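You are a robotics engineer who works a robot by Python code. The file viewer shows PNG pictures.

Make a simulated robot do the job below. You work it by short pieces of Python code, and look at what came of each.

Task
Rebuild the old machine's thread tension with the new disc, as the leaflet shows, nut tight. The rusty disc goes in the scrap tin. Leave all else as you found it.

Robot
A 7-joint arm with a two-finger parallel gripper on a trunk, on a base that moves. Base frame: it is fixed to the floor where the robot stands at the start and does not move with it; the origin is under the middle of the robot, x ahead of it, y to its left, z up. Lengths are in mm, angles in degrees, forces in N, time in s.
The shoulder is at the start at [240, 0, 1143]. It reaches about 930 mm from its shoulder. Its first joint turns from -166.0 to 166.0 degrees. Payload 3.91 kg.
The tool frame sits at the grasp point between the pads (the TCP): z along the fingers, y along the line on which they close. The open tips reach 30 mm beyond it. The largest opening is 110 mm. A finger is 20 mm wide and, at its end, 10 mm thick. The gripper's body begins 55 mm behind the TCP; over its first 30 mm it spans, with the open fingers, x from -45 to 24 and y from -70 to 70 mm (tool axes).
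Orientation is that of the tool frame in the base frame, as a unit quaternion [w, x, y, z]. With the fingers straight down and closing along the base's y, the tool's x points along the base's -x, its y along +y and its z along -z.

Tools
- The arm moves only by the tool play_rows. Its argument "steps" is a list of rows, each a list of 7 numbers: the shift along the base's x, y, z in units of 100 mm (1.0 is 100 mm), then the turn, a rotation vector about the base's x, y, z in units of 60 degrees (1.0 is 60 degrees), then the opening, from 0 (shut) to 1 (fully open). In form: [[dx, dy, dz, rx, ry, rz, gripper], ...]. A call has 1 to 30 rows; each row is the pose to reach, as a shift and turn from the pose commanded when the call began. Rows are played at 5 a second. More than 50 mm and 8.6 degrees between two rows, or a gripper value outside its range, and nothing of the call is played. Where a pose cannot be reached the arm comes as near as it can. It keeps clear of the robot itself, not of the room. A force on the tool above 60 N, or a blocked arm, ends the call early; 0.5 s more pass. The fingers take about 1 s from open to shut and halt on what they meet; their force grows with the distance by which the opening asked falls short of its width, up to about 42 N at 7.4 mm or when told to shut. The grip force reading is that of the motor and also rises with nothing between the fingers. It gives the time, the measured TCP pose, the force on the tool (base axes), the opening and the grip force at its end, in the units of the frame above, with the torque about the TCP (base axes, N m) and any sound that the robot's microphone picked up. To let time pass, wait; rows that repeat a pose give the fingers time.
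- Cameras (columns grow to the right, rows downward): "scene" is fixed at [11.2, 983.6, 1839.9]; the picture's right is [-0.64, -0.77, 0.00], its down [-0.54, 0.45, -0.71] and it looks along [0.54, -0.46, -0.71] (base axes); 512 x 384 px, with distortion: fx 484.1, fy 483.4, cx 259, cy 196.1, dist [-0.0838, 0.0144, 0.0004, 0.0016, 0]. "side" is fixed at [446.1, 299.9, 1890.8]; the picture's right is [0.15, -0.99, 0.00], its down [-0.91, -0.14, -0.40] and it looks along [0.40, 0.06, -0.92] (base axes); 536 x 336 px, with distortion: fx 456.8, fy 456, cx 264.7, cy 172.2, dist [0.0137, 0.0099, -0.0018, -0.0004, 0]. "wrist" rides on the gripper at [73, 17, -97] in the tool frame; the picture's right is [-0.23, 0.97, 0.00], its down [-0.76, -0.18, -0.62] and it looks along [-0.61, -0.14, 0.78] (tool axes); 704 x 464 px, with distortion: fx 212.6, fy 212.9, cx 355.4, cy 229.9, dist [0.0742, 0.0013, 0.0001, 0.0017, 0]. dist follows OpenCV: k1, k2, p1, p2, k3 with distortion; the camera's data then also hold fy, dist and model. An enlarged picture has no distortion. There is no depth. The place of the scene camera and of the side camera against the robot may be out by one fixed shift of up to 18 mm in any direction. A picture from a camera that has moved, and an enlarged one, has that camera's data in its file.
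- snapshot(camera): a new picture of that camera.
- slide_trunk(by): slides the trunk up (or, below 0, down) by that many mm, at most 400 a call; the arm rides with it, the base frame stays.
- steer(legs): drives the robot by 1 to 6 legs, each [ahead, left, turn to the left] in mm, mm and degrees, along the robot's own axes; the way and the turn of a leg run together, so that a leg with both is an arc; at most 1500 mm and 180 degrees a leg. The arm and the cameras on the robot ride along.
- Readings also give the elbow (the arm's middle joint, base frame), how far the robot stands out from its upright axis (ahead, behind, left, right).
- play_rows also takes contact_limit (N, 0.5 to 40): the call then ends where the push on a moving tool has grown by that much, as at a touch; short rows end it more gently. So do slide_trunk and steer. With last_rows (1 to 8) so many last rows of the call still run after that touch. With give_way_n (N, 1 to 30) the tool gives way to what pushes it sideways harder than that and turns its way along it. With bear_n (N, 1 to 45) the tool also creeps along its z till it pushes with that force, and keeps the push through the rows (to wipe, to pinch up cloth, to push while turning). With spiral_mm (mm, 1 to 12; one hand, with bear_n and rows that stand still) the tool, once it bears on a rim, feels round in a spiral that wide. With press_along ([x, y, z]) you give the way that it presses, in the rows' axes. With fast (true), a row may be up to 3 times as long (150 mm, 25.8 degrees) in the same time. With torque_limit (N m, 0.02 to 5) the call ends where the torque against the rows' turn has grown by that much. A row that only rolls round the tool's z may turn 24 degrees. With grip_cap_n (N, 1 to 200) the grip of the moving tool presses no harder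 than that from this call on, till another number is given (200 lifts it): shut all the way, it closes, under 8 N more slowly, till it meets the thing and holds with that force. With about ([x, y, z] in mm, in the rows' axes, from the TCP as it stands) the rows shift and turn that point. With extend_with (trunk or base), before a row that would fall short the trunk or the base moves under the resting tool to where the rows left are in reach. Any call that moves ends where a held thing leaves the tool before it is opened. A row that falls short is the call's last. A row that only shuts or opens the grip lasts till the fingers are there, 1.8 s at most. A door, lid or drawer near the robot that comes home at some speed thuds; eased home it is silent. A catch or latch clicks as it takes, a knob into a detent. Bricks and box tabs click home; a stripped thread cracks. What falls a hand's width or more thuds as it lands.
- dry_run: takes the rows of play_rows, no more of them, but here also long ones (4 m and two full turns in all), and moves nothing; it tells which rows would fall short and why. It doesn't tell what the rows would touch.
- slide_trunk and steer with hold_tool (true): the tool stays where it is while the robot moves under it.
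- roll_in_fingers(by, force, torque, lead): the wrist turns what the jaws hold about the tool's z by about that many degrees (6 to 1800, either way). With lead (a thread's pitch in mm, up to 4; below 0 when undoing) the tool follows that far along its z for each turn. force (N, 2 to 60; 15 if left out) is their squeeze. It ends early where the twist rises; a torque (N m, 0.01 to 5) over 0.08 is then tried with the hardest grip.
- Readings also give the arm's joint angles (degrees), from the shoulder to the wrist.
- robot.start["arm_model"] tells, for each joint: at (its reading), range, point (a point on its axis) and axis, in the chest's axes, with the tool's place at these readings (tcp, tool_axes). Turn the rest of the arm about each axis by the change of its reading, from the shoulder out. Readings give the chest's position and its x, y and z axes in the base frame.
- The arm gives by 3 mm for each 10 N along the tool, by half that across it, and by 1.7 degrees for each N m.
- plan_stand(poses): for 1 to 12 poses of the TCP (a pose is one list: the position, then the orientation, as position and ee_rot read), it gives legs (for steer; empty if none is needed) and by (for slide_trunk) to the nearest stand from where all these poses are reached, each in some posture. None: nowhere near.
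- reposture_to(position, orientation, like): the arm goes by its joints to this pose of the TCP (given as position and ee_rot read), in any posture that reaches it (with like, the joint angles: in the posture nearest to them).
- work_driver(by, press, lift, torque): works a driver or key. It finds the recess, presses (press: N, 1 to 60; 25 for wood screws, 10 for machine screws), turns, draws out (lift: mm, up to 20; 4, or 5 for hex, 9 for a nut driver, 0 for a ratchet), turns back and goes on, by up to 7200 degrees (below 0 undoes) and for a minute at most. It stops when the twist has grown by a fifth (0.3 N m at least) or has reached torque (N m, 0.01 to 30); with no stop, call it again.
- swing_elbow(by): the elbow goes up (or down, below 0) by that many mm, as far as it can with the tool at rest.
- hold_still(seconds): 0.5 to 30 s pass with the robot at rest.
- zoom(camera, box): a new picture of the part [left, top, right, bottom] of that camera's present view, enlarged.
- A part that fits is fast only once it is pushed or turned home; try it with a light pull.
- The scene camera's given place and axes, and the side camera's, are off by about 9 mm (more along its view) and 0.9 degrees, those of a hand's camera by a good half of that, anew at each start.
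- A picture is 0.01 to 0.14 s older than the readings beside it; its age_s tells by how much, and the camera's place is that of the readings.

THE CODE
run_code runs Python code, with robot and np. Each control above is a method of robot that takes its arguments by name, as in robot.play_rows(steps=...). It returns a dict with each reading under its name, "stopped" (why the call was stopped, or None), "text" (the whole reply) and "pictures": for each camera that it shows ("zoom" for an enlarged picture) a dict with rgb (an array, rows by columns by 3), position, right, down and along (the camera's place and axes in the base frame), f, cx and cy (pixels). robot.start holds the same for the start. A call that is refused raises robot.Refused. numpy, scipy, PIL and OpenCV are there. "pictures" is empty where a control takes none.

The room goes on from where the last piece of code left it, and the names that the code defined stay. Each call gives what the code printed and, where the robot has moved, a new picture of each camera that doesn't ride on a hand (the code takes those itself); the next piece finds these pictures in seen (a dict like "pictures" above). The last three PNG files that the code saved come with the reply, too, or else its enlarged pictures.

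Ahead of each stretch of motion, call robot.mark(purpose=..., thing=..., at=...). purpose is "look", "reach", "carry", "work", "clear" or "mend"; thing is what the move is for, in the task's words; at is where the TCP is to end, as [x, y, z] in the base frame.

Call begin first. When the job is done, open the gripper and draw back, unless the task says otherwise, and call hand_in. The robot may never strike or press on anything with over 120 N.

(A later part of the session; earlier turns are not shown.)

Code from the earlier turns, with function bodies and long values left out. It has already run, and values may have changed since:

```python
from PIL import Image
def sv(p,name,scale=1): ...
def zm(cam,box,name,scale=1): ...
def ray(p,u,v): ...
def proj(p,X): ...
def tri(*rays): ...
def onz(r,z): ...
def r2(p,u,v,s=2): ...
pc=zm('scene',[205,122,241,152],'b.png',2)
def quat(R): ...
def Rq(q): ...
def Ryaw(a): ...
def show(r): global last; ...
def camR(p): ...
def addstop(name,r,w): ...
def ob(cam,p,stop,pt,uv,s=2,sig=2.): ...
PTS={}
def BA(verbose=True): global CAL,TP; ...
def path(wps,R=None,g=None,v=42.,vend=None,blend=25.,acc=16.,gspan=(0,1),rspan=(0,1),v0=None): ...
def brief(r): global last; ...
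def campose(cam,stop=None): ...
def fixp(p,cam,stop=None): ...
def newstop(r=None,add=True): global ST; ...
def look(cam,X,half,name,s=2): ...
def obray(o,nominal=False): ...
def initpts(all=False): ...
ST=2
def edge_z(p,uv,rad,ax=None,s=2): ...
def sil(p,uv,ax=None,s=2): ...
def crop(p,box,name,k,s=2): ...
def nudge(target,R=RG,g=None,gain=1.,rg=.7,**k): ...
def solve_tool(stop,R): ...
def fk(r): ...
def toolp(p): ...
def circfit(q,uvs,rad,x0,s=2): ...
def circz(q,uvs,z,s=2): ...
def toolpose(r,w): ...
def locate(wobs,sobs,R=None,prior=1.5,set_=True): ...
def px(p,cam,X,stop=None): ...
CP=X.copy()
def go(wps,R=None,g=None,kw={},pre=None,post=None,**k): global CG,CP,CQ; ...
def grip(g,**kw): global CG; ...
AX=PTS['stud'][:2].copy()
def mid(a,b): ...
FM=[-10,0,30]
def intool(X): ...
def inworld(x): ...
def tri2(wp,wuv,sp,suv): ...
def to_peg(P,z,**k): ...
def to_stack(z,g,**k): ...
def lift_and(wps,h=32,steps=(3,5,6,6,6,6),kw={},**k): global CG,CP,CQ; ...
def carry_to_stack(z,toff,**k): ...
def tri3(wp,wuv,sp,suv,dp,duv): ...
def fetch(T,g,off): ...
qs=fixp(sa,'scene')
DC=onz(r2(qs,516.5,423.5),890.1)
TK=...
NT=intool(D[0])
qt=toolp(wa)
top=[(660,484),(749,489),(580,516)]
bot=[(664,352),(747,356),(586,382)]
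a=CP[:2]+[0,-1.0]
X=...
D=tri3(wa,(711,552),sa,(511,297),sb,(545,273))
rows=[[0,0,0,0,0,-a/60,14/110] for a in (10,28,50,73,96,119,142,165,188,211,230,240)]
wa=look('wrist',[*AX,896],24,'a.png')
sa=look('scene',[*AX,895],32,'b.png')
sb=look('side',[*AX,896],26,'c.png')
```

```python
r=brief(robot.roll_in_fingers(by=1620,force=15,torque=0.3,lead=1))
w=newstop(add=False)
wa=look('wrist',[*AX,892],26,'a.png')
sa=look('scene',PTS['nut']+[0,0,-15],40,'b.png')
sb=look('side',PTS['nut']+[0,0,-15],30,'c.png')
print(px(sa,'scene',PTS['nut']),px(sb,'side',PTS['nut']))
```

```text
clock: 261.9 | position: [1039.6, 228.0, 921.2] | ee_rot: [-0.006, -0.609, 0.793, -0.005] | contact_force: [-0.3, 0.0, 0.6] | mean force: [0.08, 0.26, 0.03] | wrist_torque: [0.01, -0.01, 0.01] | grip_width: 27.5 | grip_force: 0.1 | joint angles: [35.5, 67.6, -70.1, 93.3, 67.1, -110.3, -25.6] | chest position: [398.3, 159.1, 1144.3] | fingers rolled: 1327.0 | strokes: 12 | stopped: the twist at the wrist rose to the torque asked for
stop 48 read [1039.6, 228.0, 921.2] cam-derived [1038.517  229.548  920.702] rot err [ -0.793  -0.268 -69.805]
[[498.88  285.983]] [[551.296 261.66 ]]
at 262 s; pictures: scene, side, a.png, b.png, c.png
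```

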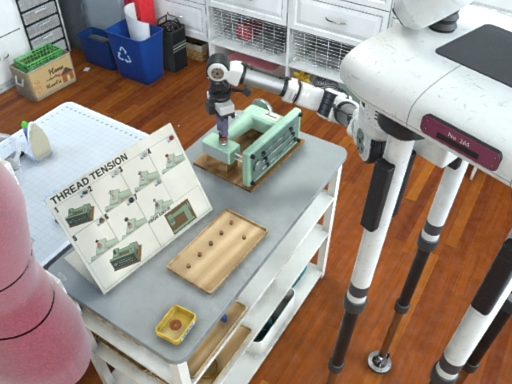

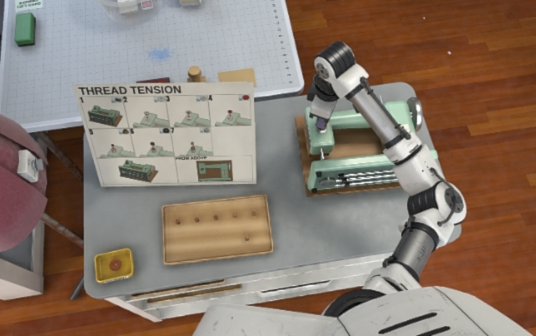

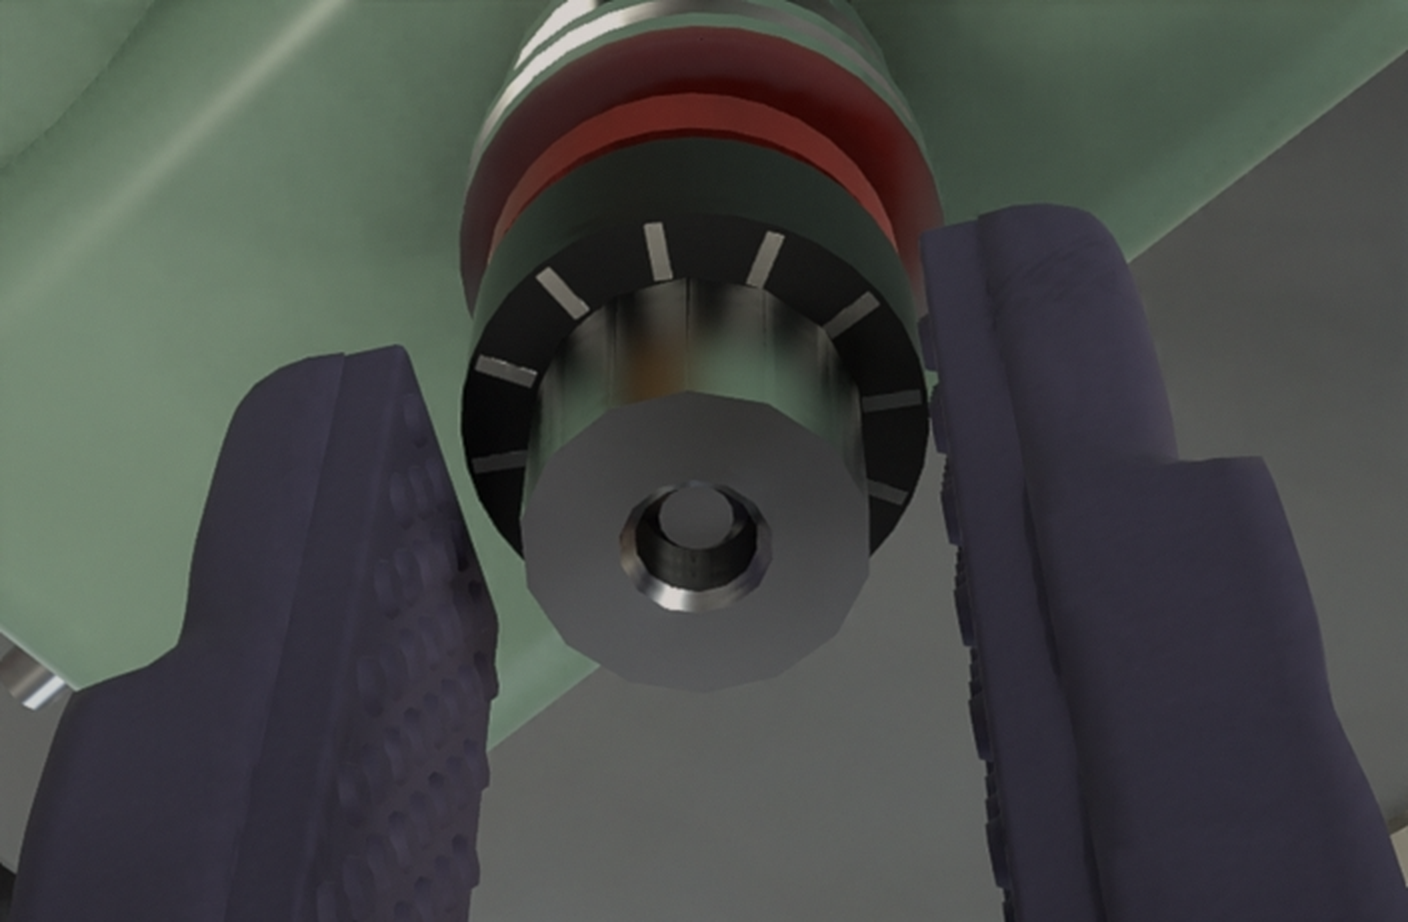

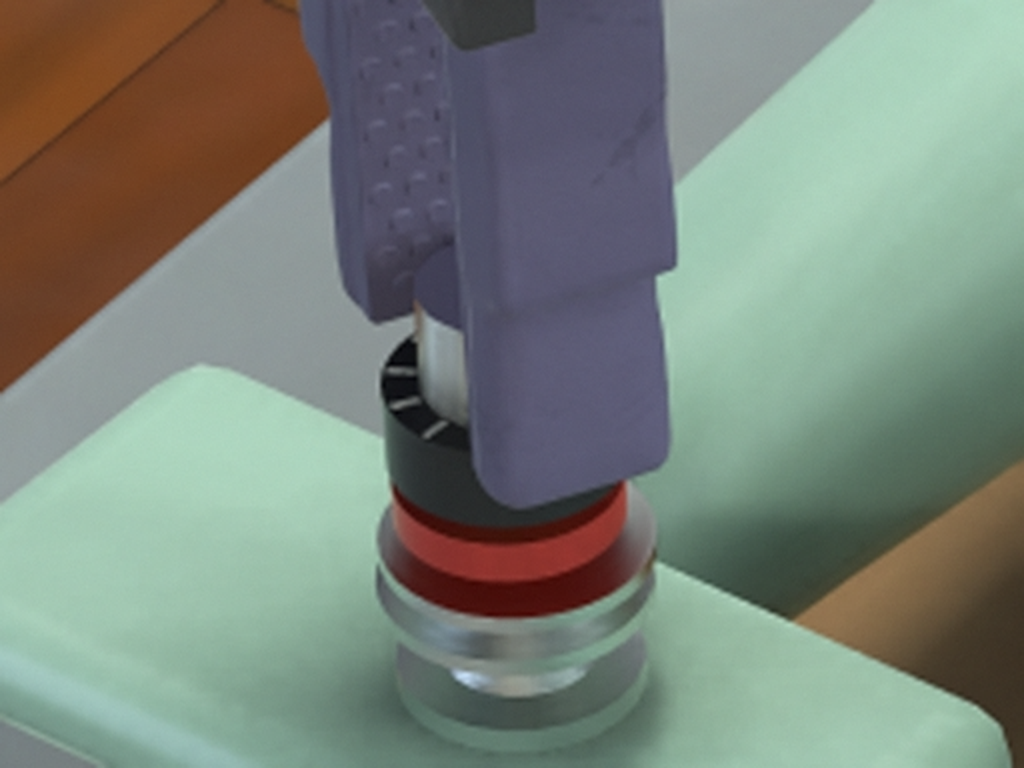

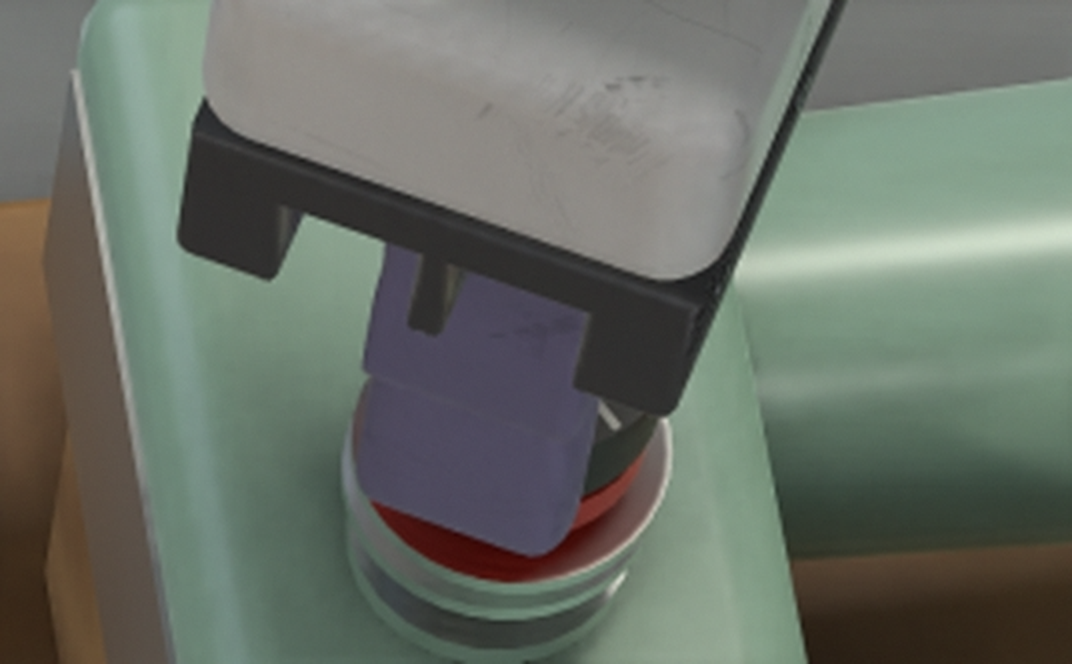

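```python
CP,CQ,CG=TP[ST][0].copy(),TP[ST][1],27.5
robot.mark(purpose='clear',thing='tension nut',at=[900,190,1070])
r=go([CP+[0,0,90],[900,190,1070]],None,80,blend=45,v0=7,vend=8,acc=11,gspan=(.1,.8))
w=newstop(add=False)
fa=zm('side',[302,108,342,138],'a.png',2);fb=zm('scene',[205,122,241,152],'b.png',2)
im=np.hstack([pc['rgb'][60:320,170:350],fb['rgb'][60:320,170:350]]);Image.fromarray(im).resize((1440,1040),Image.LANCZOS).save('c.png')
```

```text
clock: 264.2 | position: [898.8, 189.9, 1070.5] | ee_rot: [-0.003, -0.61, 0.792, -0.003] | contact_force: [0.0, 0.5, -0.5] | wrist_torque: [-0.02, 0.01, 0.0] | grip_width: 79.5 | grip_force: 0.1 | joint angles: [56.5, 99.9, -74.7, 119.5, 106.2, -98.7, -9.9] | joints allow a turn about the tool's z of: [190.0, -160.0] | chest position: [398.3, 159.0, 1144.3]
cmd [ 900.  190. 1070.] rows 10
stop 49 read [898.8, 189.9, 1070.5] cam-derived [ 899.632  190.655 1070.814] rot err [ -0.538  -0.228 -69.748]
at 264 s; pictures: scene, side, a.png, b.png, c.png
```

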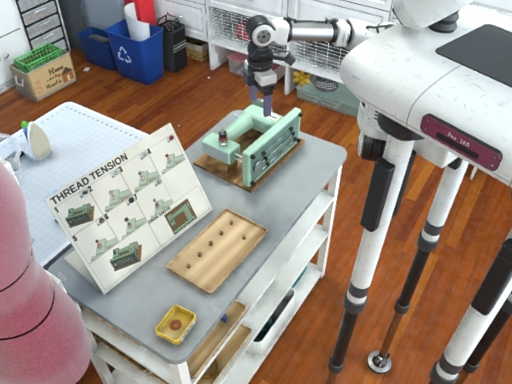

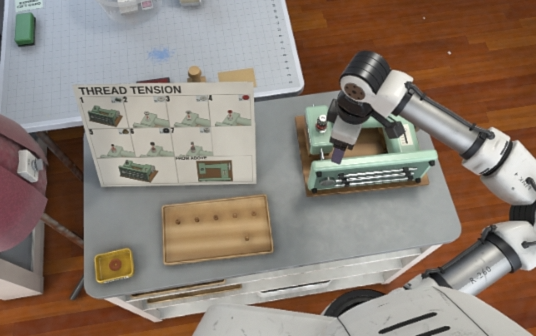

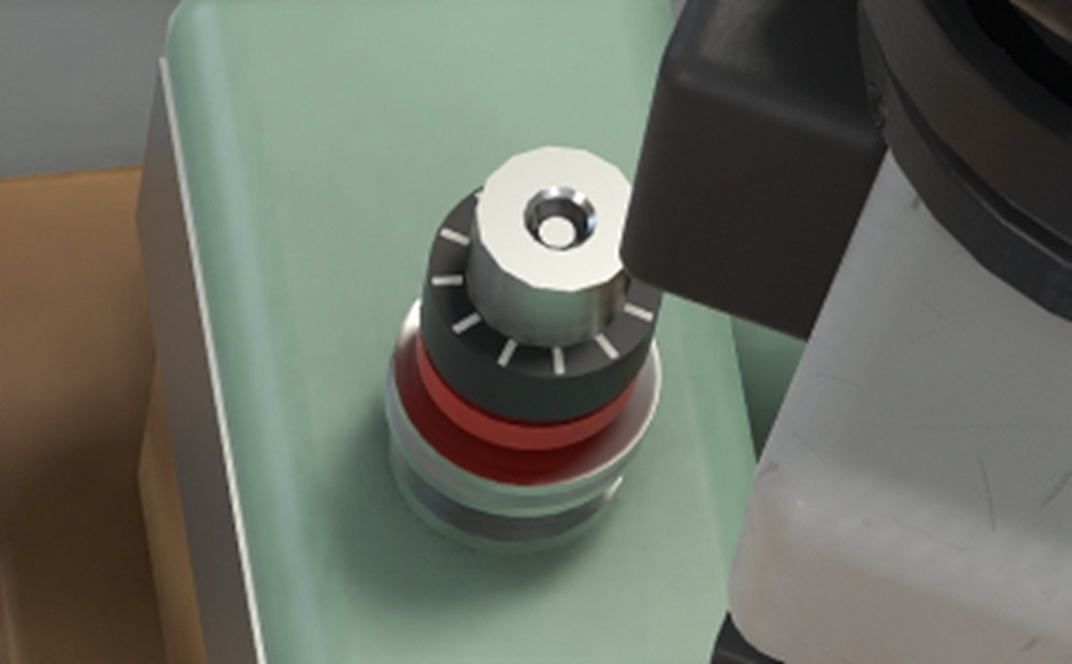

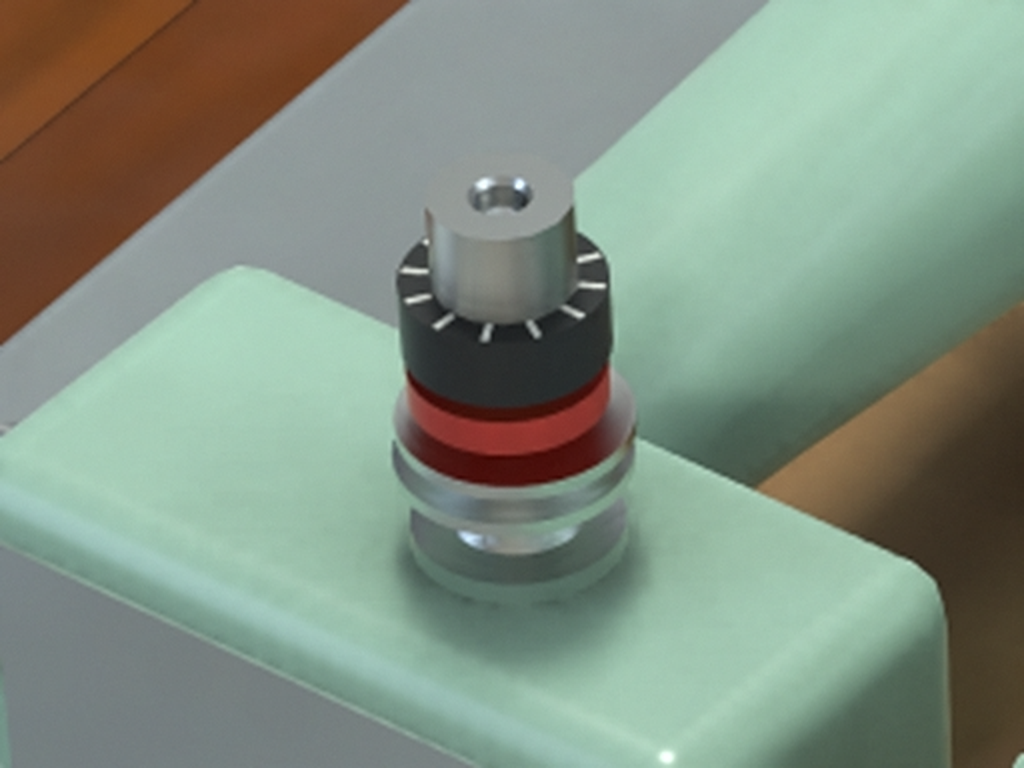

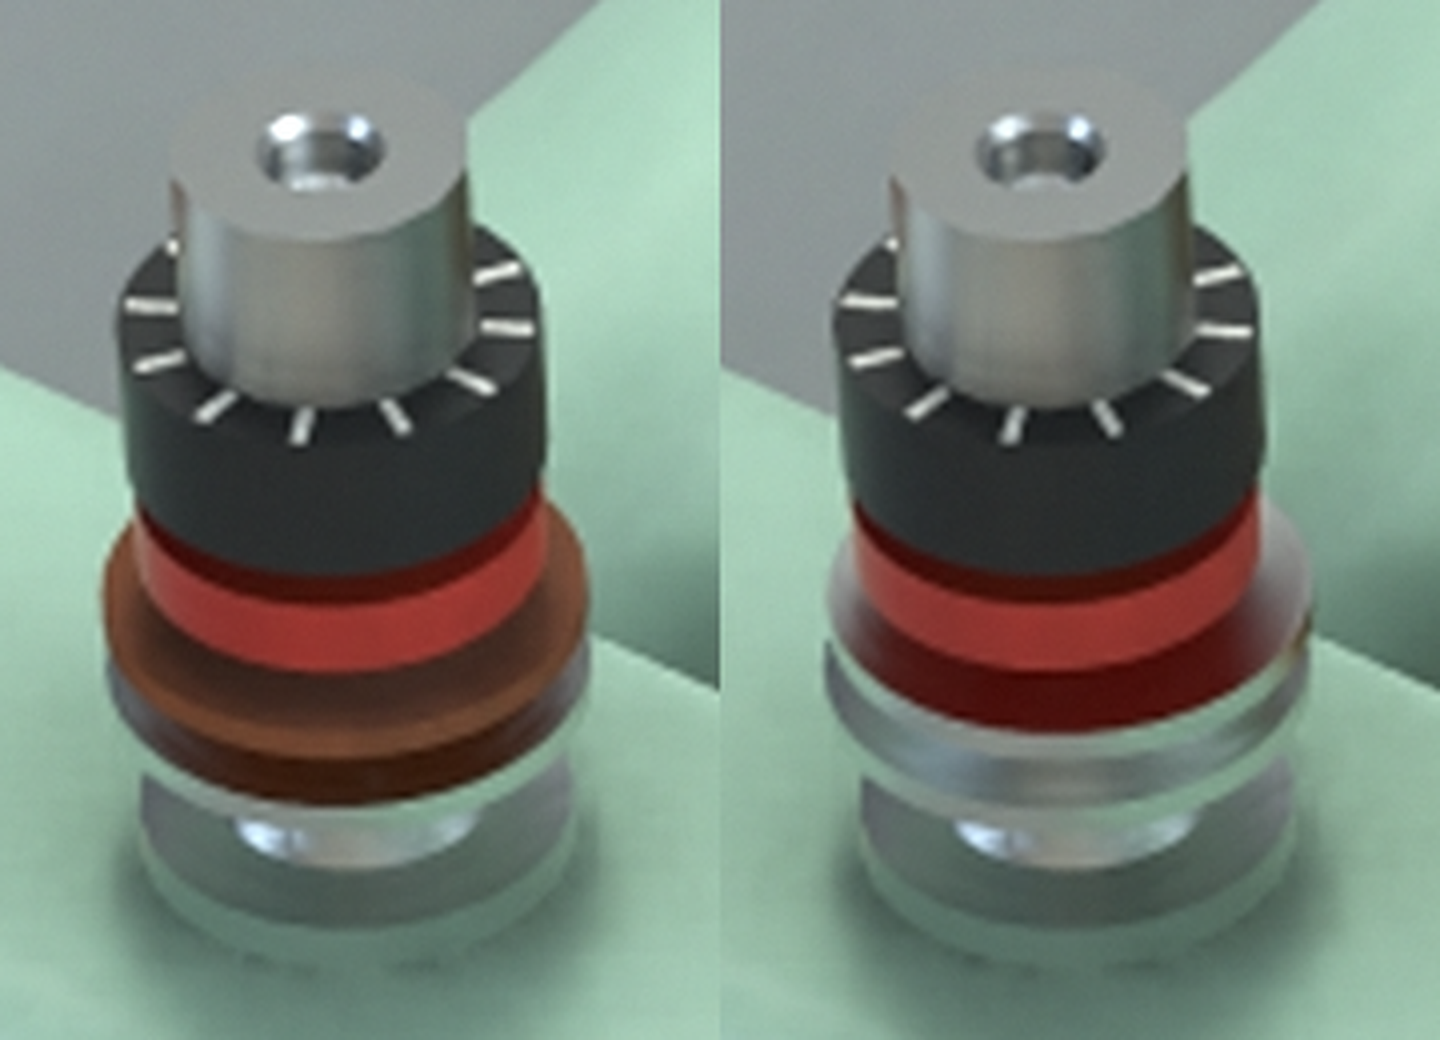

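Request:
hand_in()

```text
Handed in.
```

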